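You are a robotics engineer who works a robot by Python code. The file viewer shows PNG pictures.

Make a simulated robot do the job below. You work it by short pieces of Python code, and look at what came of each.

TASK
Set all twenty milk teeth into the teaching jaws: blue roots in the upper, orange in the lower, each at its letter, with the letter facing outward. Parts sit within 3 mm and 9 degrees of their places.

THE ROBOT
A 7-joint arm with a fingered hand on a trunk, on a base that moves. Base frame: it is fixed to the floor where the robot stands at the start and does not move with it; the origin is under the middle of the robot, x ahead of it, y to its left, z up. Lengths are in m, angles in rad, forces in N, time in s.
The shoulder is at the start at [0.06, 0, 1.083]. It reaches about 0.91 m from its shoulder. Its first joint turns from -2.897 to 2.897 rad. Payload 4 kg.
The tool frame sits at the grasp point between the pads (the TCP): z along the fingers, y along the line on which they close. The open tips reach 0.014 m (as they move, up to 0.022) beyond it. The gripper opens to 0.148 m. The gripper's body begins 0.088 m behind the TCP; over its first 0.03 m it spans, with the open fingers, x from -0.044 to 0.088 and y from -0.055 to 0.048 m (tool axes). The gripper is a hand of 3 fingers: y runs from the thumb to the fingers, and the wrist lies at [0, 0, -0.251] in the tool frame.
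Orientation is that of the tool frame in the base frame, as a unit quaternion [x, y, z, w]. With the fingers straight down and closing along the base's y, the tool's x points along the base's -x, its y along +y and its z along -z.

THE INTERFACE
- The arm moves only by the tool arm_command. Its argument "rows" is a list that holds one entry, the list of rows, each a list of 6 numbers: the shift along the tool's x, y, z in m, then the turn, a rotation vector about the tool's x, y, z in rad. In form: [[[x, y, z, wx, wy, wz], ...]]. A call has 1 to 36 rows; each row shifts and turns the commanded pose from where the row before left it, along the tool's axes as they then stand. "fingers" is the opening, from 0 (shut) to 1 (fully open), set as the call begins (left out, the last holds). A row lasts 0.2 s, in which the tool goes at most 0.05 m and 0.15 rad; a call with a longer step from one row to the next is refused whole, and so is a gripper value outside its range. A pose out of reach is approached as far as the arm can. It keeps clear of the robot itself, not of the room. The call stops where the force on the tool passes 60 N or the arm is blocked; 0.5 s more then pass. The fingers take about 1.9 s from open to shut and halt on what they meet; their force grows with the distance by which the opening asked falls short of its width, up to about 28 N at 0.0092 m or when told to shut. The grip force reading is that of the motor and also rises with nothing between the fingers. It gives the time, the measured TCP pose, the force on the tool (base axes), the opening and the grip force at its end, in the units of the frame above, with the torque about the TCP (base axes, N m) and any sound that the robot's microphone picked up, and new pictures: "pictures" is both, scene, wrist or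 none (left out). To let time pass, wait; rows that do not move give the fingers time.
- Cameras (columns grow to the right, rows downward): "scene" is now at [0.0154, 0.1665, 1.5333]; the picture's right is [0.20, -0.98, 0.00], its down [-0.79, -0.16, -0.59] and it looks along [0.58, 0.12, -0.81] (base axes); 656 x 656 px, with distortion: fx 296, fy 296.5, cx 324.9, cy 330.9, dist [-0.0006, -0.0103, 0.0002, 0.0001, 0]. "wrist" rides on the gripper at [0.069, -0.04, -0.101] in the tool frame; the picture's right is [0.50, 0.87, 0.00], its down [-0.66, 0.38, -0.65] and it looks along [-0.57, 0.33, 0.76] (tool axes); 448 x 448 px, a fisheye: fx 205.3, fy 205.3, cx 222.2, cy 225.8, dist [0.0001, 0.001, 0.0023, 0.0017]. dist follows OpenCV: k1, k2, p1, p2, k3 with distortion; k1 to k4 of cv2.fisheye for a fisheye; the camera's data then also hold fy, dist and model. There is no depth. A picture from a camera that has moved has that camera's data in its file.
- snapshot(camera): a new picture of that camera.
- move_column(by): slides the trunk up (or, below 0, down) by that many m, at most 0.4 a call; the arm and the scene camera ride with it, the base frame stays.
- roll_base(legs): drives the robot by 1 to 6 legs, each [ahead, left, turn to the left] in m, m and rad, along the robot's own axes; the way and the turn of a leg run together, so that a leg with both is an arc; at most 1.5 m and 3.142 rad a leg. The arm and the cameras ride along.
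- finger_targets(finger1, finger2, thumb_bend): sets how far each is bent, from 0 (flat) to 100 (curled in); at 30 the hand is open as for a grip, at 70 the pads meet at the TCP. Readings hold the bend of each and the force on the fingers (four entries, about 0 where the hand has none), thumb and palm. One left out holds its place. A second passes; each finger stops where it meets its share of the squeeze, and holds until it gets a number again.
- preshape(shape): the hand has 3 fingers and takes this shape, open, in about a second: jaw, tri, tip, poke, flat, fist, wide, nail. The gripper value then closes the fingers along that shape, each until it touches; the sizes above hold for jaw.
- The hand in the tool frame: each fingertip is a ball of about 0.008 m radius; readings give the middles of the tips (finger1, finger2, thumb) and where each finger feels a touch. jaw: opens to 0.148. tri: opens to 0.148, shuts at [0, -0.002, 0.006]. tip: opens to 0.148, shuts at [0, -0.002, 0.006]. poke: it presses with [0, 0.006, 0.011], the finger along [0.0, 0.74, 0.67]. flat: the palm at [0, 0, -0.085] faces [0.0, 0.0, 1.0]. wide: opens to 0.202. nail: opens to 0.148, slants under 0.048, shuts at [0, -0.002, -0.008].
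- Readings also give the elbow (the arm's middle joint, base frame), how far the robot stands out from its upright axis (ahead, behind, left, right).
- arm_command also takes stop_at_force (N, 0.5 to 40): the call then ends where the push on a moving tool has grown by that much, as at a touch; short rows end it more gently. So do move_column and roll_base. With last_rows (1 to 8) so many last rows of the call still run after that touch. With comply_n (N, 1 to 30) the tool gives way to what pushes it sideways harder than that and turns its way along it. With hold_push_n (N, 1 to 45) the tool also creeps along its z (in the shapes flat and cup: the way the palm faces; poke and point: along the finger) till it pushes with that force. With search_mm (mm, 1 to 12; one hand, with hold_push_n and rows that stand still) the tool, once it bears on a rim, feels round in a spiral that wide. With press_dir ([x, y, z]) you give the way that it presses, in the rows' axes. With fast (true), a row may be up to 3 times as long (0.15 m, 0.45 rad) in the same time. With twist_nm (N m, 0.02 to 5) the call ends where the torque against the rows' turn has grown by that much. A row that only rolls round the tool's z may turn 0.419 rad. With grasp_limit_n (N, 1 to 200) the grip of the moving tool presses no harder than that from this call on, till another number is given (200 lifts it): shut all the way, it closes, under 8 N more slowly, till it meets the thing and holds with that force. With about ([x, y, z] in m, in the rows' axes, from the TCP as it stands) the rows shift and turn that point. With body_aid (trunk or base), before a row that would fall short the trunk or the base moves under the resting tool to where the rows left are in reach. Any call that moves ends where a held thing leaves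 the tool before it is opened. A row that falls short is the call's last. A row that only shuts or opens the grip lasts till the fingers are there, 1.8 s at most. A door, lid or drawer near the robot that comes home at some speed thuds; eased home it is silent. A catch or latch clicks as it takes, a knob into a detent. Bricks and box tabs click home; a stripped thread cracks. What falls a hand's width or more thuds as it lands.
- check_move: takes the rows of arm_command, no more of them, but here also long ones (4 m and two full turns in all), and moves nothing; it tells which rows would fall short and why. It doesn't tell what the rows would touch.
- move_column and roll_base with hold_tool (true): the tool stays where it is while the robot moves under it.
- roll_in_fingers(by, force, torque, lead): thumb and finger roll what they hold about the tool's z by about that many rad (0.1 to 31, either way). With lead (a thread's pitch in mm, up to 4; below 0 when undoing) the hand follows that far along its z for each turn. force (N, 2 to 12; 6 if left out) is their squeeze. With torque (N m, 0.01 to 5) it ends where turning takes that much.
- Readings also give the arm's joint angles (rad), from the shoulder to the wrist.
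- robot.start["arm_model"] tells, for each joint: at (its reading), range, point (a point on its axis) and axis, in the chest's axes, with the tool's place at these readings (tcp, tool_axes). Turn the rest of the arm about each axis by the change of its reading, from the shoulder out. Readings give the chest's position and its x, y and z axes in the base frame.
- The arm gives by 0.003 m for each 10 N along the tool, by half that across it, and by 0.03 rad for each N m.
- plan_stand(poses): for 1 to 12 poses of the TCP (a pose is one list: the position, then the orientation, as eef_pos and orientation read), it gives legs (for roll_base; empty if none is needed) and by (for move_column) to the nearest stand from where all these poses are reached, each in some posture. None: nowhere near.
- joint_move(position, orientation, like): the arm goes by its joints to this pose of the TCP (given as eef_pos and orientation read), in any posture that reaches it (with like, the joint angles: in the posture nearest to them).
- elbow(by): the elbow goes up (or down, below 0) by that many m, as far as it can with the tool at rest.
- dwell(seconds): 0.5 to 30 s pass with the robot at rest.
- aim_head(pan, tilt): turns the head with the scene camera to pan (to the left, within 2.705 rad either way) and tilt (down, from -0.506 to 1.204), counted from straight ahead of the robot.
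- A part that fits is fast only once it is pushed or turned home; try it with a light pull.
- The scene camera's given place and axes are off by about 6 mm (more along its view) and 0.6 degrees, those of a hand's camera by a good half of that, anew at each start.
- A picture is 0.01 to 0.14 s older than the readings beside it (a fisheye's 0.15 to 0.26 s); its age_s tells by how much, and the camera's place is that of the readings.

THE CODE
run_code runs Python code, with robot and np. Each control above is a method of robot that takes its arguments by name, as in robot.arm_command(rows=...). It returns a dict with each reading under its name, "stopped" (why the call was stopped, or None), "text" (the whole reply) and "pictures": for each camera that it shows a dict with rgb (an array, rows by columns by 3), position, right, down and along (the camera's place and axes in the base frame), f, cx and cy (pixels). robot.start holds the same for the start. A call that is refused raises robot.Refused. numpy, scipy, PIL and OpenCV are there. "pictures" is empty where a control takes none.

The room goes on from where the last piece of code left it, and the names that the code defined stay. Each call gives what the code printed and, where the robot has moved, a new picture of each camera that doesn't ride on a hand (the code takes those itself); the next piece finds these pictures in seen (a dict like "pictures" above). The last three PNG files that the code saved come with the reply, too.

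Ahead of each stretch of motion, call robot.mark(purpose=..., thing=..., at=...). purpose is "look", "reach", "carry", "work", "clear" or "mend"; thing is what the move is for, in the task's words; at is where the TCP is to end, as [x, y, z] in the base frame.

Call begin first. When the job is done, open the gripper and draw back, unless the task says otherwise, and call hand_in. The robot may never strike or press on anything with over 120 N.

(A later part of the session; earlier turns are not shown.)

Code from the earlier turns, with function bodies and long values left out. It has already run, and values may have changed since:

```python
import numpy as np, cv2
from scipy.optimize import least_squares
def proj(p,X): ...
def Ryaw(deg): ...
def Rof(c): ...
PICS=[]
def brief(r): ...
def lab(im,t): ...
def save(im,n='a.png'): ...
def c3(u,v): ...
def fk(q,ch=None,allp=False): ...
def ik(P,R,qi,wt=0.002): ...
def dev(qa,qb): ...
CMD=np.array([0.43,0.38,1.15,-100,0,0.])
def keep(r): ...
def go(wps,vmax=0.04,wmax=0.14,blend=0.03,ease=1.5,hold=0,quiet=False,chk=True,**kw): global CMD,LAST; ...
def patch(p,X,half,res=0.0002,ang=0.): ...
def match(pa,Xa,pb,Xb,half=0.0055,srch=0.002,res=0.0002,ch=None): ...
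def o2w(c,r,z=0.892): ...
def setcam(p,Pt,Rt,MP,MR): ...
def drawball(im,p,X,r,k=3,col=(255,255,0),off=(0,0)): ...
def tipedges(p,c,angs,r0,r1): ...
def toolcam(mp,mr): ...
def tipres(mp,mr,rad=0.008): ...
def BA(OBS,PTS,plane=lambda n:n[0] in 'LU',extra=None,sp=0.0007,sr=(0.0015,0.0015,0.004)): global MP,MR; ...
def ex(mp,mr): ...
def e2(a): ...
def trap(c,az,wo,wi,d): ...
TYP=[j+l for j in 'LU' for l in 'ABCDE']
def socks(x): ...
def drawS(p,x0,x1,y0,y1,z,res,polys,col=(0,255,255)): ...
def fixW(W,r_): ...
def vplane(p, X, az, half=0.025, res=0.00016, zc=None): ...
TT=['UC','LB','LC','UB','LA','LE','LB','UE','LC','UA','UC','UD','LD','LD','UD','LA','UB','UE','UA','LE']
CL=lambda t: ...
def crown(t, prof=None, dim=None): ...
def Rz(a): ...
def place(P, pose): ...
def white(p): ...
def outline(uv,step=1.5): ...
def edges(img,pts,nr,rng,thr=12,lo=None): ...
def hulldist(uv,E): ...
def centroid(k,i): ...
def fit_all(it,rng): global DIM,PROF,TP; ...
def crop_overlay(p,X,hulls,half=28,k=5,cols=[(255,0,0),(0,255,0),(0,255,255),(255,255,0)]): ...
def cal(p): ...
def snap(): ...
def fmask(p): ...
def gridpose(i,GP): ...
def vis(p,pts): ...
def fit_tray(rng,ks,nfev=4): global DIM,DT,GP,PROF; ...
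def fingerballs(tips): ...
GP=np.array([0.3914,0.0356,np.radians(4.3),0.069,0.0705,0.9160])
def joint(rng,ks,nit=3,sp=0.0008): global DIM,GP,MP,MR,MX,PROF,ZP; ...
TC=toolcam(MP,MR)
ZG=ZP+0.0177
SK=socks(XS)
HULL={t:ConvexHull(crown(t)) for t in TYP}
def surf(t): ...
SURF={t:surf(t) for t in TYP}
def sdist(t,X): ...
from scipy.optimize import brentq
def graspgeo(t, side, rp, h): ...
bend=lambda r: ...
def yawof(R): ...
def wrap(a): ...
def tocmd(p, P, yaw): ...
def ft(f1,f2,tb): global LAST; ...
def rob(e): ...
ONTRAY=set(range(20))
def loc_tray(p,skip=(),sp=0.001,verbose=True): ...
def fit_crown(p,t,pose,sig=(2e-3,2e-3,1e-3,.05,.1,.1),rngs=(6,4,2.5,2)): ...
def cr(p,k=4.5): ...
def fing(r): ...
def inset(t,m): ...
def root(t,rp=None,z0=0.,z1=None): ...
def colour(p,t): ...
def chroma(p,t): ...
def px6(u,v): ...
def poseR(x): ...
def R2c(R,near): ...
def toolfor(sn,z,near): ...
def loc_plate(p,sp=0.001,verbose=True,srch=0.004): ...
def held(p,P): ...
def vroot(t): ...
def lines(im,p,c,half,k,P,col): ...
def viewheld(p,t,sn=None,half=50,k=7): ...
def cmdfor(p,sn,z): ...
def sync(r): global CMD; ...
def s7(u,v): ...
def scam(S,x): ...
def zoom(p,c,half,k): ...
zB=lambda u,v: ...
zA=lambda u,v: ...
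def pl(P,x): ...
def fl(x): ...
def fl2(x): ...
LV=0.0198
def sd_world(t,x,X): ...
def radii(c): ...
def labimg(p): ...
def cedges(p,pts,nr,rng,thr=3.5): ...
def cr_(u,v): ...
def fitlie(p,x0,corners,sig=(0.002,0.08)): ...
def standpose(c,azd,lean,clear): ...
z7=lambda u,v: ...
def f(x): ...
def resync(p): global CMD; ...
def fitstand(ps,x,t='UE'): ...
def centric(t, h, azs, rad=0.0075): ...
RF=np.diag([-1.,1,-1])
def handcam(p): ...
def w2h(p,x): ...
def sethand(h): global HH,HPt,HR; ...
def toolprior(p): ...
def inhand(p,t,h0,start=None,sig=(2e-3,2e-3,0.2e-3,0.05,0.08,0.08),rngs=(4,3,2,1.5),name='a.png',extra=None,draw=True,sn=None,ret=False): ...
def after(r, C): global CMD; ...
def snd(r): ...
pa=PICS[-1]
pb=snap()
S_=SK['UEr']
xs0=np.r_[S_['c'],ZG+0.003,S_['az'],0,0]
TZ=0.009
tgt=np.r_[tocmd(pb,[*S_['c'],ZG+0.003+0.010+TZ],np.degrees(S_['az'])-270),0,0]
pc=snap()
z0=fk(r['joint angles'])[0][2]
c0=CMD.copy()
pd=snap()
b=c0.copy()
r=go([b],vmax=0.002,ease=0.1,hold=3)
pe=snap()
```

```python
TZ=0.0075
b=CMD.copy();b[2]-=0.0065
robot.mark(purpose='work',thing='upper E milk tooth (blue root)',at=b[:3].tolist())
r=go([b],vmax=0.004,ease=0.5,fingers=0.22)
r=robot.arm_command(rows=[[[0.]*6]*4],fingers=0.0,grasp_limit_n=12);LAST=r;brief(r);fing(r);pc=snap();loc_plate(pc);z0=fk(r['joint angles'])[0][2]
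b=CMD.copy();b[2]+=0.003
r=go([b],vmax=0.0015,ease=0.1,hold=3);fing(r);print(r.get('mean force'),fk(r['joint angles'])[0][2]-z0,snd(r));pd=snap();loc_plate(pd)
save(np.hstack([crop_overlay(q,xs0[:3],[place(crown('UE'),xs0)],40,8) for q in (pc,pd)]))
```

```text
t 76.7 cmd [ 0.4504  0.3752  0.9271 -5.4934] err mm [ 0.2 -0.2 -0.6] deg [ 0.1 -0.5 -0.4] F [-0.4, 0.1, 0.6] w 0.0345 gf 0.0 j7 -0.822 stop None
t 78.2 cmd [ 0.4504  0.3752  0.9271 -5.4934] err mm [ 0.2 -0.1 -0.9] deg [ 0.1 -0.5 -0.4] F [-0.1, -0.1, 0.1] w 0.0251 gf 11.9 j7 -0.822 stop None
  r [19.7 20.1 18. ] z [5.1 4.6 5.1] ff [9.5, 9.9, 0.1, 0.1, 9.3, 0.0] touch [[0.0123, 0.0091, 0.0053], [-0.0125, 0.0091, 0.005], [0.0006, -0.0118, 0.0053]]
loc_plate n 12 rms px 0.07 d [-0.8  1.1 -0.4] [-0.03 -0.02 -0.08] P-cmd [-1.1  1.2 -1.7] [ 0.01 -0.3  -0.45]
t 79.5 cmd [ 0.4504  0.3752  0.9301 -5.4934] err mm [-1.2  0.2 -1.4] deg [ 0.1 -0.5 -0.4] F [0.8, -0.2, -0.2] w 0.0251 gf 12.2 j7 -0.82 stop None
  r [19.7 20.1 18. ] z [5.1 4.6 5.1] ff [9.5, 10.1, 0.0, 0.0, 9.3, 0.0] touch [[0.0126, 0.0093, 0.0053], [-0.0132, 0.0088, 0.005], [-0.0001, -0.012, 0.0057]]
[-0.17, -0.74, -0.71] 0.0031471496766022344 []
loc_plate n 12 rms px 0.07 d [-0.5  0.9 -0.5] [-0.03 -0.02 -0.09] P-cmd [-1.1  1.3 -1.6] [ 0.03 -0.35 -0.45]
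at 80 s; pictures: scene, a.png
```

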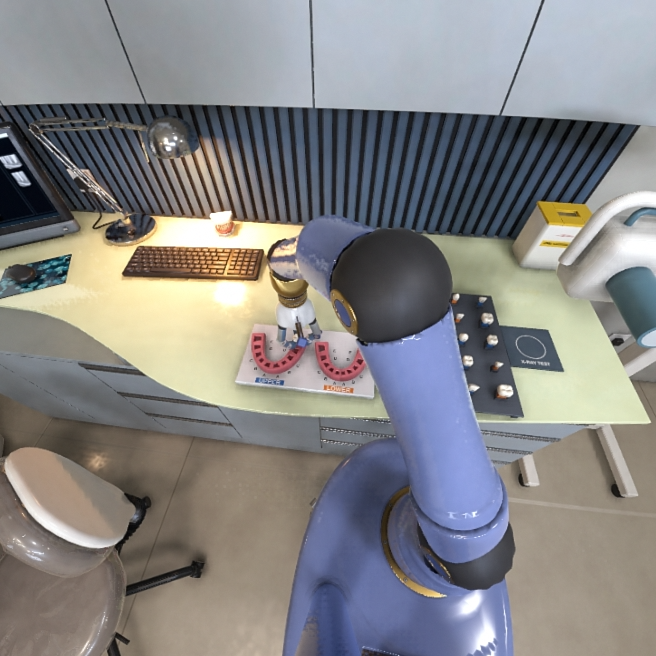

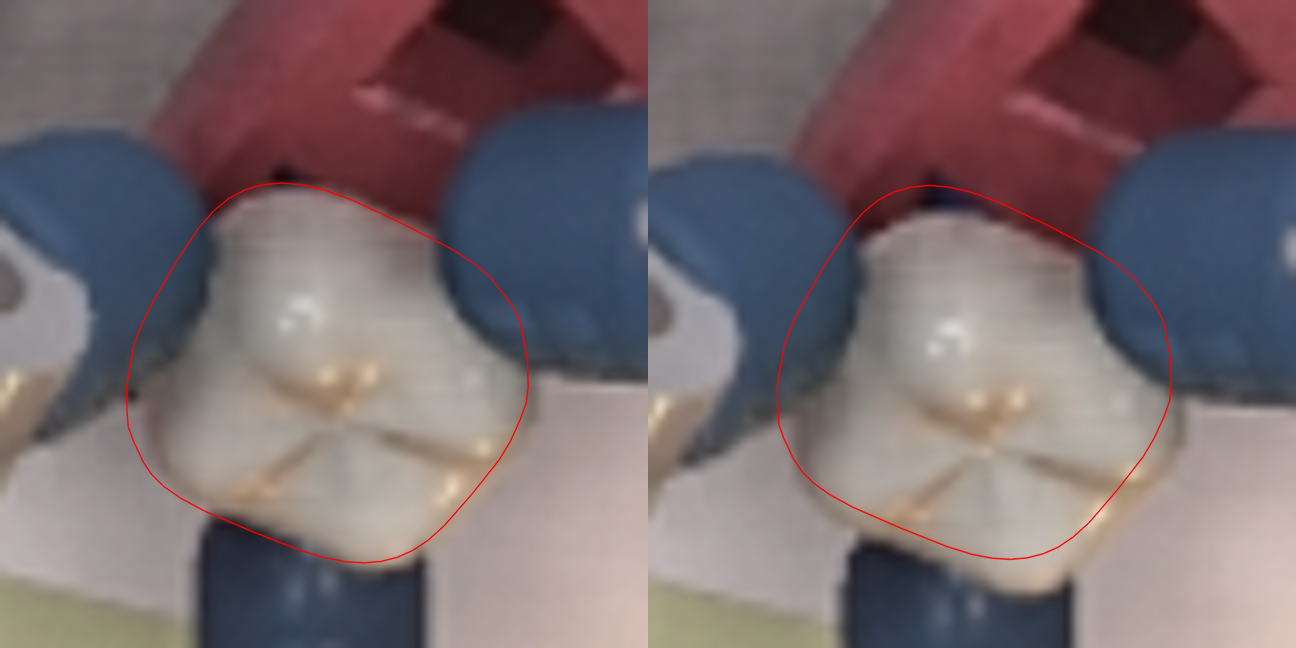

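```python
from scipy.spatial import cKDTree
from scipy.optimize import minimize
KD={t:cKDTree(SURF[t]) for t in TYP}
def sdv(t,X):
    eq=HULL[t].equations;m=(X@eq[:,:3].T+eq[:,3]).max(1);return np.where(m<0.001,m,KD[t].query(X)[0])
def sdist(t,X): return sdv(t,np.array(X)[None])[0]
ZS=ZG+0.0025   # height of my crown frame when seated
def fgeo(r_,a):
    # balls of one finger (hand frame about the tip centres' plane), for clearance
    u=np.r_[e2(a),0];t=u*r_;j3=u*np.interp(r_,[0.008,0.038],[0.022,0.046])+[0,0,0.024]
    return np.array([t-[0,0,0.0015],t]+[t+(j3-t)*s_ for s_ in(.25,.5,.75,1)]),np.array([0.008,0.008,0.009,0.010,0.011,0.012])
def contacts(t,h,phi,c,rs):
    P=[];N=[]
    for a,r_ in zip(np.radians(phi+np.array([0,120,240])),rs):
        X=np.r_[c+r_*e2(a),h];d,i=KD[t].query(X,k=12);q=SURF[t][i].mean(0);P.append(q);N.append((q-X)/np.linalg.norm(q-X))
    return np.array(P),np.array(N)
def needmu(P,N):
    f=lambda X:np.degrees(np.arccos(np.clip((((X*1e-3-P)/np.linalg.norm(X*1e-3-P,axis=1)[:,None])*N).sum(1),-1,1))).max()
    nn=np.cross(P[1]-P[0],P[2]-P[0]);nn/=np.linalg.norm(nn);a=(P[1]-P[0])/np.linalg.norm(P[1]-P[0]);b=np.cross(nn,a)
    return minimize(lambda y:f(P.mean(0)*1e3+y[0]*a+y[1]*b),[0.1,0.1],method='Nelder-Mead',options=dict(initial_simplex=[[0,0],[2,0],[0,2]])).fun
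def depth(sn,nbs,h,phi,c,rs,op=0.003,marg=0.0003):
    S_=SK[sn];B=[];Rr=[]
    for a,r_ in zip(np.radians(phi+np.array([0,120,240])),rs):
        for o_ in (0,op): b,rr=fgeo(r_+o_,a);B.append(b+[*c,h]);Rr.append(rr)
    B=np.vstack(B);Rr=np.concatenate(Rr);Wd=place(B,np.r_[S_['c'],ZS,S_['az'],0,0]);best=0
    for lift in np.arange(0.024,-0.0001,-0.0005):
        X=Wd+[0,0,lift];ok=(X[:,2]-Rr).min()>ZG+marg
        for n in nbs: ok&=(sdv(n[:2],(X-np.r_[SK[n]['c'],ZS])@Rz(SK[n]['az']))-Rr).min()>marg
        if not ok: break
        best=lift
    return 0.018-best
CG={}
for sn,nbl,h in [('UAl',[['UAr'],['UBl'],['UAr','UBl']],.0055),('LAl',[['LAr'],['LBl'],['LAr','LBl']],.005),('UBl',[['UAl'],['UCl'],['UAl','UCl']],.0055),('LBl',[['LAl'],['LCl'],['LAl','LCl']],.0055),('UCl',[['UBl'],['UDl'],['UBl','UDl']],.008),('LCl',[['LBl'],['LDl']],.008),('UDl',[['UCl'],['UEl'],['UCl','UEl']],.008),('LDl',[['LCl'],['LEl']],.008),('UEl',[['UDl']],.008),('LEl',[['LDl']],.008)]:
    t=sn[:2];phis=np.arange(0,120,15);G=[centric(t,h,phi+np.array([0,120,240]),0.0068) for phi in phis]
    print(t,'phi',phis,'\n   r',np.round([g_[1]*1e3 for g_ in G],1),'\n   friction angle',np.round([needmu(*contacts(t,h,phi,g_[0],[g_[1]]*3)) for phi,g_ in zip(phis,G)]))
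    for nbs in nbl: print('   depth',nbs,np.round([depth(sn,nbs,h,phi,g_[0],[g_[1]]*3)*1e3 for phi,g_ in zip(phis,G)],1))
```

```text
UA phi [  0  15  30  45  60  75  90 105] 
   r [15.7 15.7 15.6 15.7 15.7 15.7 15.6 15.7] 
   friction angle [ 7. 12. 15. 17. 11. 17. 15. 12.]
   depth ['UAr'] [-1.   3.5  8.  16.  -4.5 18.  18.  -6. ]
   depth ['UBl'] [ 1.  -3.5 -4.5 -4.5 -1.5 16.   9.   5. ]
   depth ['UAr', 'UBl'] [-1.  -3.5 -4.5 -4.5 -4.5 18.  18.  -6. ]
LA phi [  0  15  30  45  60  75  90 105] 
   r [13.3 13.3 13.4 13.4 13.3 13.4 13.4 13.3] 
   friction angle [ 4. 12. 16. 14. 11. 14. 16. 12.]
   depth ['LAr'] [ 0.   3.   4.  -1.5 -3.  -3.5 -3.5 -3. ]
   depth ['LBl'] [-3.  -6.  18.  18.  -6.  -4.   4.5  0.5]
   depth ['LAr', 'LBl'] [-3.  -6.  18.  18.  -6.  -4.  -3.5 -3. ]
UB phi [  0  15  30  45  60  75  90 105] 
   r [14.5 14.5 14.5 14.6 14.5 14.6 14.5 14.5] 
   friction angle [ 3. 13. 18. 15. 14. 15. 18. 13.]
   depth ['UAl'] [-1.   2.5  6.5 -3.5 -6.  18.  18.  -5.5]
   depth ['UCl'] [-4.5 18.  18.  -6.  -1.5  3.5  4.  -0.5]
   depth ['UAl', 'UCl'] [-4.5 18.  18.  -6.  -6.  18.  18.  -5.5]
LB phi [  0  15  30  45  60  75  90 105] 
   r [13.9 14.  14.  14.  14.  14.  14.  14. ] 
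   friction angle [ 5.  9. 14. 15. 10. 15. 14.  9.]
   depth ['LAl'] [ 1.5  5.   8.5  0.5 -2.  -3.  -3.  -2. ]
   depth ['LCl'] [-5.  18.  18.  -5.5 -1.5  3.5  3.5 -1. ]
   depth ['LAl', 'LCl'] [-5.  18.  18.  -5.5 -2.  -3.  -3.  -2. ]
UC phi [  0  15  30  45  60  75  90 105] 
   r [16.8 16.8 16.8 16.9 16.9 16.9 16.8 16.8] 
   friction angle [ 6. 11. 13. 16. 16. 16. 13. 11.]
   depth ['UBl'] [ 4.5  9.  18.   6.  -0.5 -2.  -2.   0. ]
   depth ['UDl'] [0.  0.  0.  0.  2.  6.  5.  1.5]
   depth ['UBl', 'UDl'] [ 0.   0.   0.   0.  -0.5 -2.  -2.   0. ]
LC phi [  0  15  30  45  60  75  90 105] 
   r [15.  15.1 15.1 15.1 15.1 15.1 15.1 15.1] 
   friction angle [ 9. 10. 15. 18. 18. 18. 15. 10.]
   depth ['LBl'] [ 2.   6.5 11.5  0.  -2.5 -3.5 -3.5 -2. ]
   depth ['LDl'] [0.5 0.5 0.5 0.5 2.  5.  4.5 1.5]
UD phi [  0  15  30  45  60  75  90 105] 
   r [18.6 18.7 18.7 18.7 18.6 18.7 18.7 18.7] 
   friction angle [2. 2. 2. 2. 2. 2. 2. 2.]
   depth ['UCl'] [ 0.5  6.  18.   7.   0.5 -4.5 18.  -4.5]
   depth ['UEl'] [-0.5 -0.5 -0.5 -0.5  0.5  3.   4.   1. ]
   depth ['UCl', 'UEl'] [-0.5 -0.5 -0.5 -0.5  0.5 -4.5 18.  -4.5]
LD phi [  0  15  30  45  60  75  90 105] 
   r [18.1 18.  18.  18.  18.1 18.  18.  18. ] 
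   friction angle [2. 3. 2. 3. 2. 3. 2. 3.]
   depth ['LCl'] [ 2.   8.  18.  18.   4.5 -2.5 -6.  -4.5]
   depth ['LEl'] [-0.5 -1.  -1.  -1.   2.   7.5  9.   2.5]
UE phi [  0  15  30  45  60  75  90 105] 
   r [21.5 21.5 21.6 21.5 21.5 21.5 21.6 21.5] 
   friction angle [1. 2. 2. 2. 1. 2. 2. 2.]
   depth ['UDl'] [ 0.5  4.  18.   6.   1.5  0.   0.   0. ]
LE phi [  0  15  30  45  60  75  90 105] 
   r [21.3 21.2 21.1 21.2 21.3 21.2 21.1 21.2] 
   friction angle [1. 2. 1. 2. 1. 2. 1. 2.]
   depth ['LDl'] [ 2.5 10.5 18.  18.   6.   1.   0.5  0.5]
at 80 s; pictures: none, as the robot has not moved
```

```python
def depth(sn,nbs,h,phi,c,rs,op=0.003,marg=0.0003):
    S_=SK[sn];B=[];Rr=[]
    for a,r_ in zip(np.radians(phi+np.array([0,120,240])),rs):
        for o_ in (0,op): b,rr=fgeo(r_+o_,a);B.append(b+[*c,h]);Rr.append(rr)
    B=np.vstack(B);Rr=np.concatenate(Rr);Wd=place(B,np.r_[S_['c'],ZS,S_['az'],0,0]);best=0.03
    for lift in np.arange(0.03,-0.0001,-0.0005):
        X=Wd+[0,0,lift];ok=(X[:,2]-Rr).min()>ZG+marg
        for n in nbs: ok&=(sdv(n[:2],(X-np.r_[SK[n]['c'],ZS])@Rz(SK[n]['az']))-Rr).min()>marg
        if not ok: break
        best=lift
    return 0.018-best
def offgrasp(t,side,rp,h,rad=0.0068):
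    xp=brentq(lambda x:sdist(t,np.array([-side*x,rp*0.866,h]))-rad,0.0,0.04);xs=brentq(lambda x:sdist(t,np.array([side*x,0,h]))-rad,0.002,0.04)
    xt=-side*(xp-rp/2);return np.array([xt,0]),[xs-side*xt,rp,rp]
for sn,nbl,h in [('UAl',[['UAr'],['UBl']],.0055),('LAl',[['LAr'],['LBl']],.005),('UBl',[['UAl'],['UCl']],.0055),('LBl',[['LAl'],['LCl']],.0055),('UCl',[['UBl'],['UDl']],.008),('LCl',[['LBl'],['LDl']],.008),('UDl',[['UCl'],['UEl']],.008),('LDl',[['LCl'],['LEl']],.008)]:
    t=sn[:2]
    for side in (1,-1):
        rps=np.array([0.009,0.010,0.011,0.012,0.0135]);rps=rps[rps<centric(t,h,[0,120,240],0.0068)[1]];G=[offgrasp(t,side,rp,h) for rp in rps];phi=0 if side>0 else 180
        print(t,'single outside' if side>0 else 'single inside ','rp',rps*1e3,'rs',np.round([g_[1][0]*1e3 for g_ in G],1),'fr',np.round([needmu(*contacts(t,h,phi,*g_)) for g_ in G]),'half angle',np.round([np.degrees(np.arccos(abs(contacts(t,h,phi,*g_)[1][1,0]))) for g_ in G]))
        for nbs in nbl: print('      depth',nbs,np.round([depth(sn,nbs,h,phi,*g_)*1e3 for g_ in G],1))
```

```text
UA single outside rp [ 9.  10.  11.  12.  13.5] rs [23.7 22.8 21.9 20.8 19. ] fr [4. 4. 4. 4. 5.] half angle [20. 26. 30. 34. 43.]
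      depth ['UAr'] [7. 6. 5. 4. 2.]
      depth ['UBl'] [8.5 7.5 6.5 5.5 4. ]
UA single inside  rp [ 9.  10.  11.  12.  13.5] rs [23.7 22.8 21.9 20.8 19. ] fr [ 6.  6.  7.  8. 10.] half angle [21. 25. 30. 34. 43.]
      depth ['UAr'] [16. 16. 16. 16. 16.]
      depth ['UBl'] [16. 16. 16. 16. 16.]
LA single outside rp [ 9. 10. 11. 12.] rs [20.5 19.3 17.9 16.2] fr [1. 0. 1. 1.] half angle [36. 43. 49. 58.]
      depth ['LAr'] [6.5 5.  4.  2.5]
      depth ['LBl'] [4.5 3.  1.5 0. ]
LA single inside  rp [ 9. 10. 11. 12.] rs [20.5 19.3 18.  16.3] fr [ 5.  5.  8. 10.] half angle [35. 42. 49. 57.]
      depth ['LAr'] [ 3.   0.5 -0.5 -2. ]
      depth ['LBl'] [15.5 -1.5 -3.  -4.5]
UB single outside rp [ 9.  10.  11.  12.  13.5] rs [22.2 21.2 20.  18.8 16.4] fr [3. 1. 0. 0. 2.] half angle [28. 33. 38. 44. 55.]
      depth ['UAl'] [6.5 5.5 4.  3.  0.5]
      depth ['UCl'] [ 3.5  2.5  1.  -0.5 -2.5]
UB single inside  rp [ 9.  10.  11.  12.  13.5] rs [22.2 21.2 20.1 18.8 16.6] fr [ 5.  6.  6.  9. 12.] half angle [27. 33. 38. 44. 54.]
      depth ['UAl'] [16.  10.  -1.  -3.5 -5. ]
      depth ['UCl'] [16.  15.   7.5  4.   0.5]
LB single outside rp [ 9.  10.  11.  12.  13.5] rs [21.  20.  18.8 17.4 14.9] fr [3. 3. 3. 3. 4.] half angle [30. 35. 41. 48. 59.]
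      depth ['LAl'] [8.  7.  6.  4.5 2.5]
      depth ['LCl'] [ 2.5  1.5  0.  -1.5 -4. ]
LB single inside  rp [ 9.  10.  11.  12.  13.5] rs [21.  20.  18.8 17.5 15. ] fr [ 5.  6.  8.  9. 11.] half angle [30. 35. 42. 47. 59.]
      depth ['LAl'] [16.  13.5  1.5  0.  -1.5]
      depth ['LCl'] [16.  15.5  6.5  3.   0. ]
UC single outside rp [ 9.  10.  11.  12.  13.5] rs [27.1 26.1 25.1 24.  22.2] fr [8. 9. 7. 7. 6.] half angle [25. 30. 33. 37. 44.]
      depth ['UBl'] [18.  18.  15.5 12.5  9.5]
      depth ['UDl'] [5.  4.  3.5 2.5 1.5]
UC single inside  rp [ 9.  10.  11.  12.  13.5] rs [27.2 26.2 25.2 24.1 22.3] fr [12. 12. 12. 13. 14.] half angle [24. 28. 32. 36. 42.]
      depth ['UBl'] [18. 18. 18. 18. 18.]
      depth ['UDl'] [18.  18.  18.  11.5  6.5]
LC single outside rp [ 9.  10.  11.  12.  13.5] rs [23.7 22.6 21.5 20.2 17.9] fr [10.  9.  9.  7.  7.] half angle [31. 36. 41. 45. 53.]
      depth ['LBl'] [12.  10.   8.5  7.5  5. ]
      depth ['LDl'] [4.5 3.5 2.5 1.5 0.5]
LC single inside  rp [ 9.  10.  11.  12.  13.5] rs [23.8 22.7 21.6 20.4 18.1] fr [13. 14. 15. 16. 16.] half angle [30. 34. 39. 44. 53.]
      depth ['LBl'] [18.  18.   6.5  1.5 -1. ]
      depth ['LDl'] [18.  12.5  8.5  6.   4. ]
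UD single outside rp [ 9.  10.  11.  12.  13.5] rs [31.9 31.1 30.2 29.2 27.6] fr [1. 2. 2. 1. 2.] half angle [18. 21. 26. 30. 37.]
      depth ['UCl'] [18. 18. 18. 18. 14.]
      depth ['UEl'] [9.  7.  5.5 4.5 3. ]
UD single inside  rp [ 9.  10.  11.  12.  13.5] rs [31.9 31.1 30.2 29.2 27.6] fr [1. 2. 2. 1. 2.] half angle [18. 21. 26. 30. 37.]
      depth ['UCl'] [18. 18. 18. 18. 18.]
      depth ['UEl'] [18.  18.  18.  12.   7.5]
LD single outside rp [ 9.  10.  11.  12.  13.5] rs [28.3 27.5 26.7 25.8 24.4] fr [3. 2. 2. 2. 2.] half angle [15. 18. 22. 25. 32.]
      depth ['LCl'] [18.  18.  18.  15.  10.5]
      depth ['LEl'] [10.5  8.5  6.   5.   3.5]
LD single inside  rp [ 9.  10.  11.  12.  13.5] rs [28.3 27.5 26.7 25.8 24.4] fr [3. 2. 2. 2. 2.] half angle [15. 18. 22. 25. 32.]
      depth ['LCl'] [18. 18. 18. 18. 18.]
      depth ['LEl'] [18. 18. 18. 18. 10.]
at 80 s; pictures: none, as the robot has not moved
```

```python
TZ=0.0065
NAME=lambda t:('upper ' if t[0]=='U' else 'lower ')+t[1]+' milk tooth ('+('blue' if t[0]=='U' else 'orange')+' root)'
PLACED={}
def opening(r_): return float((r_-0.008)/0.074)
def seated(p,sn,name='b.png',draw=True):
    t=sn[:2];S_=SK[sn];x0=np.r_[S_['c'],ZS,S_['az'],0,0];C0=crown(t);x=x0.copy()
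    for rg in (4,2.5,1.5):
        pts,nr=outline(proj(p,place(C0,x)),1.2);E1,ok=cedges(p,pts,nr,rg);E1=E1[ok&vis(p,pts)]
        o=least_squares(lambda x:np.r_[(x-x0)/np.array([3e-4,3e-4,5e-3,.03,.02,.02]),rob(hulldist(proj(p,place(C0,x)),E1)/0.7)*0.6],x,x_scale=1e-3,max_nfev=12);x=o.x
    print('seat',sn,'d mm',((x-x0)[:3]*1e3).round(1),'deg',np.degrees(x-x0)[3:].round(1),'n',len(E1))
    if draw: save(np.hstack([crop_overlay(p,x0[:3]+[0,0,0.005],[place(C0,x0)],45,6),crop_overlay(p,x0[:3]+[0,0,0.005],[],45,6)]),name)
    return x-x0
robot.mark(purpose='clear',thing=NAME('UE'),at=CMD[:3].tolist())
r=robot.arm_command(rows=[[[0.]*6]*2],fingers=opening(0.026));LAST=r;brief(r);fing(r);p=snap();loc_plate(p);seated(p,'UEr');PLACED['UEr']=17
resync(p)
# test of a touch-aided in-hand fit on earlier pictures
def touchres(t,T,pen=0.0005,sg=0.0005):
    Th=np.array(T)@RF;eq=HULL[t].equations
    def ex_(q,h):
        X=(Th-h[:3])@poseR(h);return ((X@eq[:,:3].T+eq[:,3]).max(1)+pen)/sg
    return ex_
T=[[0.01245,0.0092,0.0053],[-0.01285,0.00895,0.005],[0.00025,-0.0119,0.0055]]
h0=w2h(pc,np.r_[SK['UEr']['c'],ZS+0.001,SK['UEr']['az'],0,0]);print(h0);e_=touchres('UE',T,0);print(e_(0,h0)*0.5)
h=inhand(pc,'UE',h0,sig=(1e-3,1e-3,1e-3,.02,.02,.02),draw=False);print(e_(0,h)*0.5)
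ph=[q for q in PICS if abs(q['cmd'][2]-0.9457)<2e-4][0];T=[[0.01305,0.0078,0.005],[-0.0109,0.00775,0.005],[0.0001,-0.0134,0.005]]
for sz in (0.2e-3,1e-3,3e-3):
    h=inhand(ph,'UE',np.array([0,0,-0.013,-np.pi/2,0,0]),sig=(3e-3,3e-3,sz,.05,.08,.08),extra=touchres('UE',T),draw=False);print(touchres('UE',T,0)(0,h)*0.5)
```

```text
t 80.9 cmd [ 0.4504  0.3752  0.9301 -5.4934] err mm [-1.2  0.3 -1.3] deg [ 0.1 -0.5 -0.4] F [-0.6, 0.3, 0.7] w 0.0362 gf 0.0 j7 -0.82 stop None
  r [25.5 25.2 25.9] z [6.3 5.2 5.7] ff [0.0, 0.0, 0.0, 0.0, 0.1, 0.0] touch None
loc_plate n 12 rms px 0.07 d [-0.6  1.1 -0.5] [-0.02 -0.02 -0.09] P-cmd [-1.1  1.5 -1.6] [ 0.04 -0.35 -0.47]
seat UEr d mm [-0.1  0.2 -0.5] deg [ 0.2 -0.6  0.1] n 88
[ 0.0003  0.0006 -0.0135 -1.5647 -0.0008  0.0051]
[ 0.4999  0.3219 -1.8956]
inhand d [-0.5  0.  -0. ] yaw,tilts [-0.1 -3.1  0.1] tip d [-0.5 -1.1  0. ] n 49 7 rms 0.33 0.55
[-0.0673  0.7087 -1.4545]
inhand d [-0.6 -0.2  0.1] yaw,tilts [ 0.8 -4.8  0.5] tip d [-0.8 -1.9  0.2] n 43 50 rms 0.65 0.23
[-0.0845 -0.9664 -0.5709]
inhand d [-1.3 -0.3  1.6] yaw,tilts [ 0.4 -5.3  0.3] tip d [-1.4 -2.3  1.7] n 51 50 rms 0.45 0.23
[-0.7237 -0.2822 -0.737 ]
inhand d [-1.5 -0.5  2. ] yaw,tilts [ 0.2 -5.2  0.3] tip d [-1.6 -2.3  2.1] n 52 51 rms 0.38 0.29
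[-0.8528 -0.0676 -0.8652]
at 81 s; pictures: scene, b.png
```

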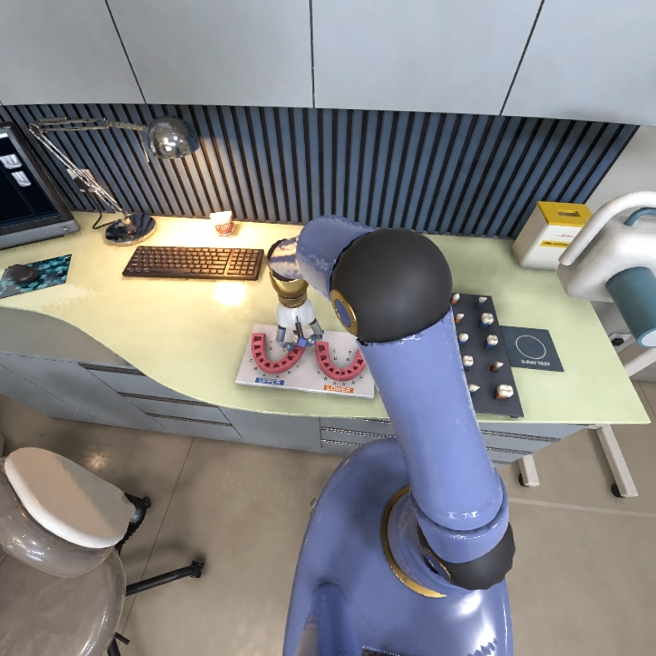

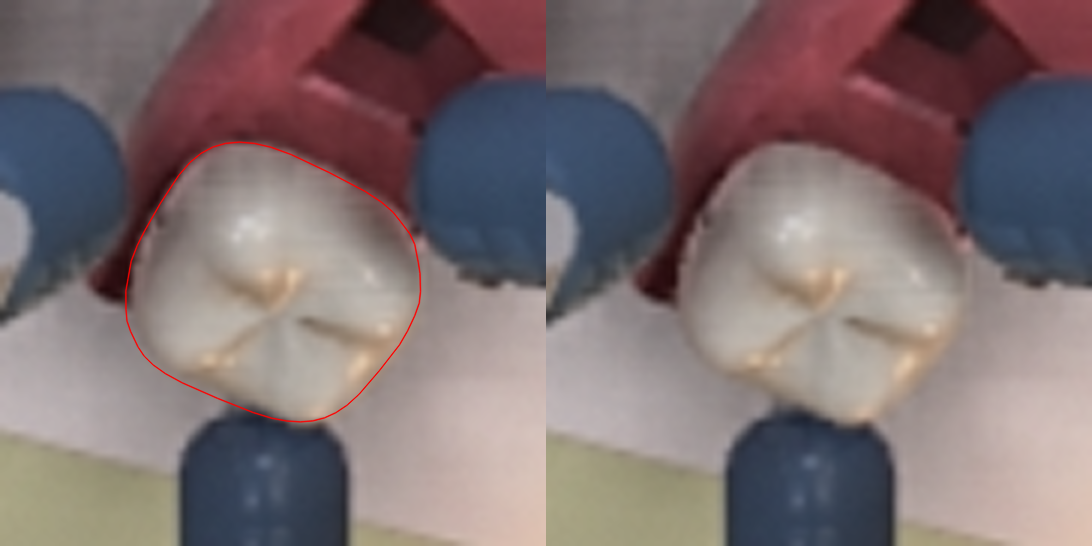

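```python
ZS=ZG+0.0022
GH={'I':0.005,'C':0.0075,'M':0.0085}
def xcue(t,TOUCH,tips):
    eq=HULL[t].equations;Tm=np.mean([T for T in TOUCH if T is not None and len(T)==3],0)@RF if any(T is not None and len(T)==3 for T in TOUCH) else None
    Th=(np.array(tips)+[0,0,TZ-0.006])@RF
    def ex_(q,h):
        R=poseR(h);d=((Th-h[:3])@R@eq[:,:3].T+eq[:,3]).max(1);out=[(d[0]-d[1])/0.001]
        if Tm is not None: d=((Tm-h[:3])@R@eq[:,:3].T+eq[:,3]).max(1);out.append((d[0]-d[1])/0.0007)
        return np.array(out)
    return ex_
J={}
def plan(i,sn,mode,phi=0,rp=0.009):
    global J
    t=TT[i];assert t==sn[:2] and i in ONTRAY and sn not in PLACED;h=GH[CL(t)]
    if mode=='even': c,rc=centric(t,h,phi+np.array([0,120,240]),0.0072);rs=[rc]*3
    else: c,rs=offgrasp(t,1,rp,h,0.0072)
    g=gridpose(i,GP);psi=np.degrees(g[3])+phi-270
    nb=[n for n in PLACED if np.linalg.norm(SK[n]['c']-SK[sn]['c'])<0.03]
    J=dict(i=i,sn=sn,t=t,mode=mode,phi=phi,h=h,c=c,rs=rs,g=g,P=np.r_[g[:2]+Rz(g[3])[:2,:2]@c,g[2]+h+TZ],psi=psi,nb=nb,dep=depth(sn,nb,h,phi,c,rs))
    print(sn,'from',i,mode,'c',(c*1e3).round(1),'rs',np.round(np.array(rs)*1e3,1),'psi',round(psi,1),'neighbours',nb,'depth',round(J['dep']*1e3,1))
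def approach(**kw):
    P=J['P'];hv=np.r_[P[:2],0.962,J['psi'],0,0]
    robot.mark(purpose='reach',thing=NAME(J['t']),at=P.tolist())
    u0=CMD.copy();u0[2]=0.974;u1=hv.copy();u1[2]=0.976
    r=go([u0,u1,hv],blend=[0.018,0.014],vmax=0.045,wmax=0.145,**kw);p=snap();loc_tray(p,sp=0.0007);J['hover']=p;return p
def descend(**kw):
    p=J['hover'];dR=Rof(p['cmd'])@p['R'].T;tgt=np.r_[p['cmd'][:3]+J['P']-p['P'],R2c(dR@Ryaw(J['psi']),p['cmd'][3])]
    mid=tgt.copy();mid[2]=0.952
    r=go([mid,tgt],vmax=0.014,blend=0.003,ease=1.,**kw);fing(r);p=snap();loc_tray(p,sp=0.0007);J['pre']=p
    # true hand pose here: hover picture plus the commanded step, and this picture
    Pt=0.5*(p['P']+J['P']);q=dict(p);setcam(q,Pt,p['R'],MP,MR);h=w2h(q,J['g']);h1=w2h(p,J['g']);J['h0']=h
    print('tooth in hand frame',(h[:3]*1e3).round(1),'(picture only',(h1[:3]*1e3).round(1),') planned',np.round(np.r_[-(Rz(np.radians(-90-J['phi']))[:2,:2]@J['c']),-J['h']-TZ]*1e3,1))
    return p
def showtray(p,name='a.png'):
    g=J['g'];save(np.hstack([crop_overlay(p,g[:3]+[0,0,0.003],[place(crown(J['t']),g)],50,6),crop_overlay(p,g[:3]+[0,0,0.003],[],50,6)]),name)
plan(18,'UAl','even')
p=approach();showtray(p)
```

```text
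UAl from 18 even c [-1.2 -0. ] rs [16. 16. 16.] psi -85.8 neighbours [] depth 15.0
t 83.9 cmd [  0.3969  -0.0348   0.962  -85.8236] err mm [ 2.9 -0.7  0.2] deg [0.2 0.3 0.4] F [-1.3, 0.4, 0.6] w 0.0365 gf 0.1 j7 -0.475 stop None
loc_tray n 6 rms px 0.29 d [-0.   0.4  1. ] [0.02 0.03 0.01] P-cmd [ 3.3 -0.8  1. ] 0.39
at 84 s; pictures: scene, a.png
```

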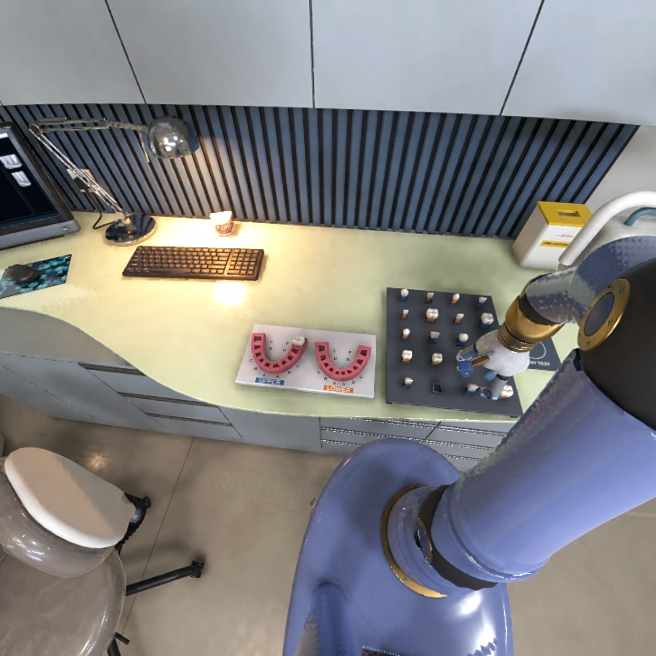

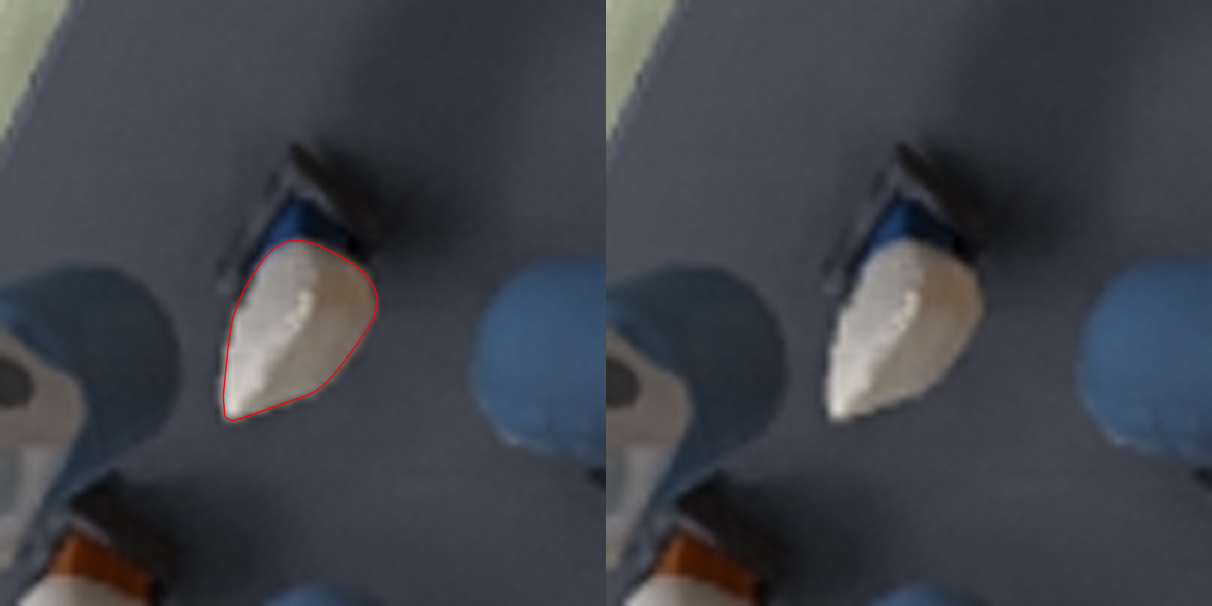

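```python
CMD[3]+=0.46;CMD[:3]=p['P'];CMD[4:]+=[0.15,0.3];p['cmd']=CMD.copy()
p=descend(fingers=opening(J['rs'][0]+0.0045))
def grip_even(lim=8):
    global LAST
    r=robot.arm_command(rows=[[[0.]*6]*2],fingers=0.0,grasp_limit_n=lim);LAST=r;brief(r);fing(r);return r
def gripcheck(r,name='a.png'):
    J['touch']=[r.get('touch')];p=snap();J['held']=p;T=np.array(r['fingertips'])
    if r.get('touch') and len(r['touch'])==3: print('  normal slopes deg',np.degrees(np.arcsin(np.clip((np.array(r['touch'])-T)[:,2]/0.0058,-1,1))).round(0))
    h0=J['h0'].copy();h0[2]+=0.0006;J['hp']=h0
    h=inhand(p,J['t'],h0,sig=(2e-3,2e-3,0.7e-3,0.05,0.08,0.08),extra=xcue(J['t'],J['touch'],T),name=name,noroot=True);sethand(h);return h
def inhand(p,t,h0,start=None,sig=(2e-3,2e-3,0.2e-3,0.05,0.08,0.08),rngs=(4,3,2,1.5),name='a.png',extra=None,draw=True,sn=None,noroot=False):
    q=handcam(p);h=(h0 if start is None else start).copy();C0=crown(t);R0_=root(t,z0=-0.002,z1=-LV)
    for rg in rngs:
        C=proj(q,place(C0,h));Rr=proj(q,place(R0_,h))
        pts,nr=outline(C,1.0);E1,ok=cedges(q,pts,nr,rg);E1=E1[ok&vis(q,pts)]
        pts,nr=outline(Rr,0.8);E2,ok=cedges(q,pts,nr,rg);ok&=vis(q,pts)&(hulldist(C,pts)>min(rg,2)+1)
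        if noroot: ok&=False
        E2=E2[ok];E1=E1.reshape(-1,2)
        def f(h):
            r_=[(h-h0)/np.array(sig),rob(hulldist(proj(q,place(C0,h)),E1)/0.6)*0.6,rob(hulldist(proj(q,place(R0_,h)),E2)/0.4)*0.6]
            if noroot: r_.append((place(np.array([[0,0,-0.017]]),h)[0]-place(np.array([[0,0,-0.017]]),h0)[0])[:2]/0.0006)
            if extra is not None: r_.append(extra(q,h))
            return np.concatenate(r_)
        o=least_squares(f,h,x_scale=1e-3,max_nfev=15);h=o.x
    tip=lambda h:place(np.array([[0,0,-0.0205]]),h)[0]
    print('inhand d',((h-h0)[:3]*1e3).round(1),'yaw,tilts',np.degrees(h-h0)[3:].round(1),'tip d',((tip(h)-tip(h0))*1e3).round(1),'n',len(E1),len(E2),'rms',np.sqrt(np.mean(hulldist(proj(q,place(C0,h)),E1)**2)).round(2),np.sqrt(np.mean(hulldist(proj(q,place(R0_,h)),E2)**2)).round(2) if len(E2) else None,'cue',extra(q,h).round(1) if extra else '')
    if draw:
        half,k=36,9;X=place(np.array([[0,0,-0.003]]),h)[0];c=np.round(proj(q,X)[0]).astype(int);im=crop_overlay(q,X,[place(C0,h),place(R0_,h)],half,k)
        for e in np.vstack([E1,E2]): cv2.circle(im,tuple(np.round((e-(c-half)+.5)*k-.5).astype(int).tolist()),1,(255,255,0),-1)
        if sn: lines(im,p,c,half,k,np.c_[trap(**SK[sn]),np.full(4,ZG)],(0,255,255))
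        save(np.hstack([im,crop_overlay(q,X,[],half,k)]),name)
    return h
showtray(p,'b.png')
r=grip_even(8);h=gripcheck(r)
```

```text
t 85.2 cmd [  0.3969  -0.0348   0.931  -85.7527] err mm [-0.4 -0.2 -1.2] deg [-0.1 -0.4 -0.1] F [0.5, -0.7, 0.2] w 0.024 gf 0.1 j7 -0.562 stop None
  r [19.7 19.4 20.2] z [6.3 6.  5.2] ff [0.0, 0.1, 0.0, 0.0, 0.1, 0.1] touch None
loc_tray n 8 rms px 0.42 d [ 1.2 -0.3  0.2] [-0.19  0.11 -0.15] P-cmd [ 1.1 -1.1 -1.1] -0.22
tooth in hand frame [ -0.7  -1.7 -10.9] (picture only [ -1.2  -2.3 -10.4] ) planned [  0.   -1.2 -11.5]
t 86.7 cmd [  0.3969  -0.0348   0.931  -85.7527] err mm [-0.4 -0.2 -1.4] deg [-0.1 -0.4 -0.1] F [-0.3, 0.3, 0.1] w 0.013 gf 7.6 j7 -0.562 stop None
  r [14.8 14.1 13. ] z [5.2 5.9 5. ] ff [7.4, 6.9, 0.0, 0.0, 7.2, 0.0] touch [[0.0074, 0.0048, 0.0042], [-0.0073, 0.0046, 0.0049], [-0.0002, -0.0078, 0.0051]]
  normal slopes deg [-10. -10.   1.]
inhand d [ 0.4 -0.3  0.4] yaw,tilts [0.1 1.  1.4] tip d [-0.1  0.   0.4] n 20 0 rms 0.15 None cue [0.5 0.1]
at 87 s; pictures: scene, b.png, a.png
```

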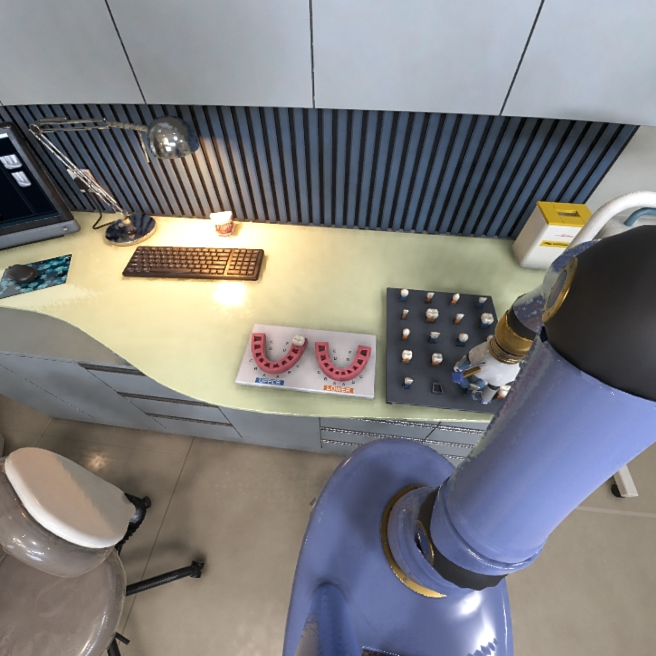

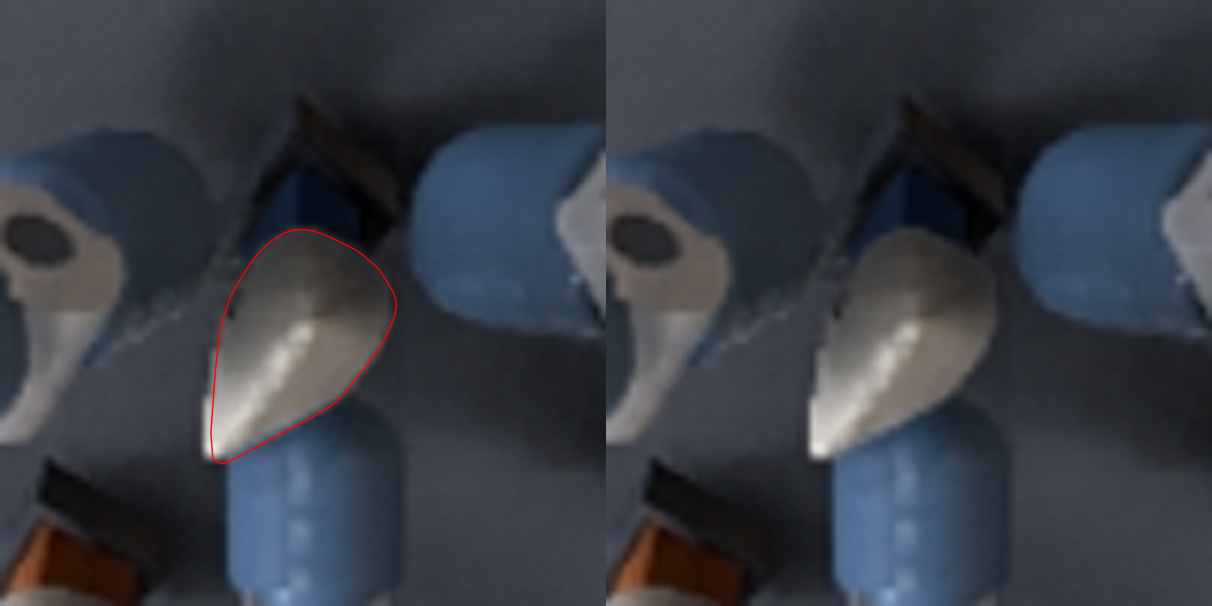

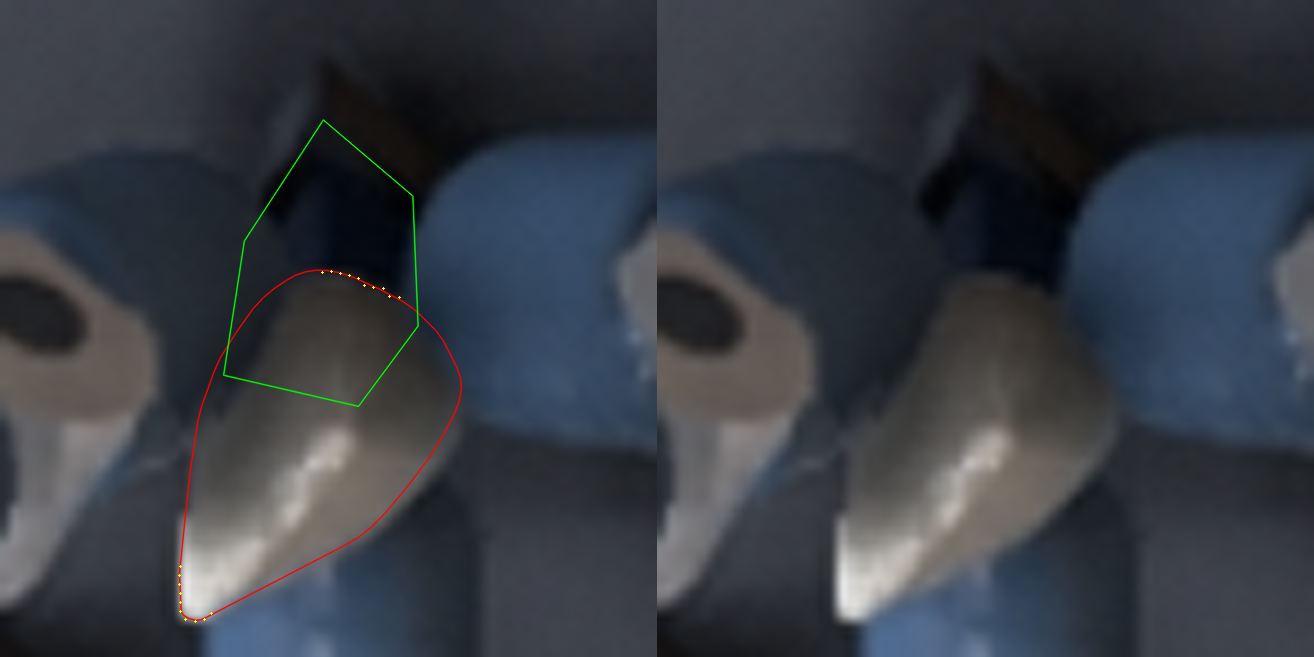

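```python
def nearmask(p):
    m=np.zeros((448,448),np.uint8);t=np.linspace(0,6.283,24);B=fingerballs(p['tips']);n=len(B)//3
    for X,r in B[:n]+B[2*n:]:
        d=X-MP;d/=np.linalg.norm(d);a=np.cross(d,[0,0,1.]);a/=np.linalg.norm(a);b=np.cross(d,a)
        cv2.fillPoly(m,[np.round(proj(TC,X+r*(np.cos(t)[:,None]*a+np.sin(t)[:,None]*b))).astype(np.int32)],1)
    return m
def handcam(p):
    q=dict(p);q['position']=RF@MP;q['right'],q['down'],q['along']=(RF@MR).T;q['lab']=labimg(p);q['fm']=nearmask(p);return q
OFFJ=np.array([-0.0007,0.001,-0.0005])   # true minus recorded pose usually seen at the jaws
def carry(hover=0.004):
    sn=J['sn'];near=np.degrees(SK[sn]['az'])+J['phi']-270
    tgt,_=toolfor(sn,ZG+0.0205+hover,near);tgt[:3]-=OFFJ
    robot.mark(purpose='carry',thing=NAME(J['t']),at=(tgt[:3]-[0,0,0.015]).tolist())
    u0=CMD.copy();u0[2]=0.987;up=tgt.copy();up[2]=0.985
    r=go([u0,up,tgt],blend=[0.022,0.016],vmax=0.042,wmax=0.145,ease=2.5);fing(r);J['touch'].append(r.get('touch'));J['r']=r
    p=snap();loc_plate(p,sp=0.0008);J['over']=p;return measure(p)
def measure(p,start=None,sz=0.7e-3,rngs=(4,3,2,1.5)):
    h=inhand(p,J['t'],J['hp'],start=HH if start is None else start,sig=(3e-3,3e-3,sz,0.06,0.1,0.1),extra=xcue(J['t'],J['touch'],p['tips']),sn=J['sn'],rngs=rngs);sethand(h)
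    e=(held(p,np.array([[0,0,-0.0205],[0,0,0]]))-np.r_[SK[J['sn']]['c'],ZG])*1e3;print('tip',e[0].round(1),'crown',e[1].round(1));return p
p=carry()
```

```text
t 90.3 cmd [   0.3753    0.4353    0.9433 -101.9602] err mm [ 1.9  0.4 -2.1] deg [-0.  -0.1 -0.1] F [0.2, -0.2, 0.9] w 0.0131 gf 8.2 j7 1.058 stop None
  r [13.  14.1 13. ] z [6.4 5.9 5. ] ff [6.7, 6.8, 0.1, 0.0, 6.8, 0.0] touch [[0.0079, 0.0042, 0.0047], [-0.0079, 0.004, 0.005], [0.0002, -0.0086, 0.0031]]
loc_plate n 6 rms px 0.07 d [-1.2 -0.8  0.9] [-0.    0.01  0.08] P-cmd [ 0.6 -0.9 -0.7] [-0.   -0.12 -0.02]
inhand d [0.7 0.8 0.5] yaw,tilts [-3.7 -0.5 -0.4] tip d [0.8 0.6 0.5] n 50 33 rms 0.48 0.27 cue [-0.8  0.2]
tip [ 1.7 -2.9  3.9] crown [ 2.3 -2.4 24.4]
at 90 s; pictures: scene, a.png
```

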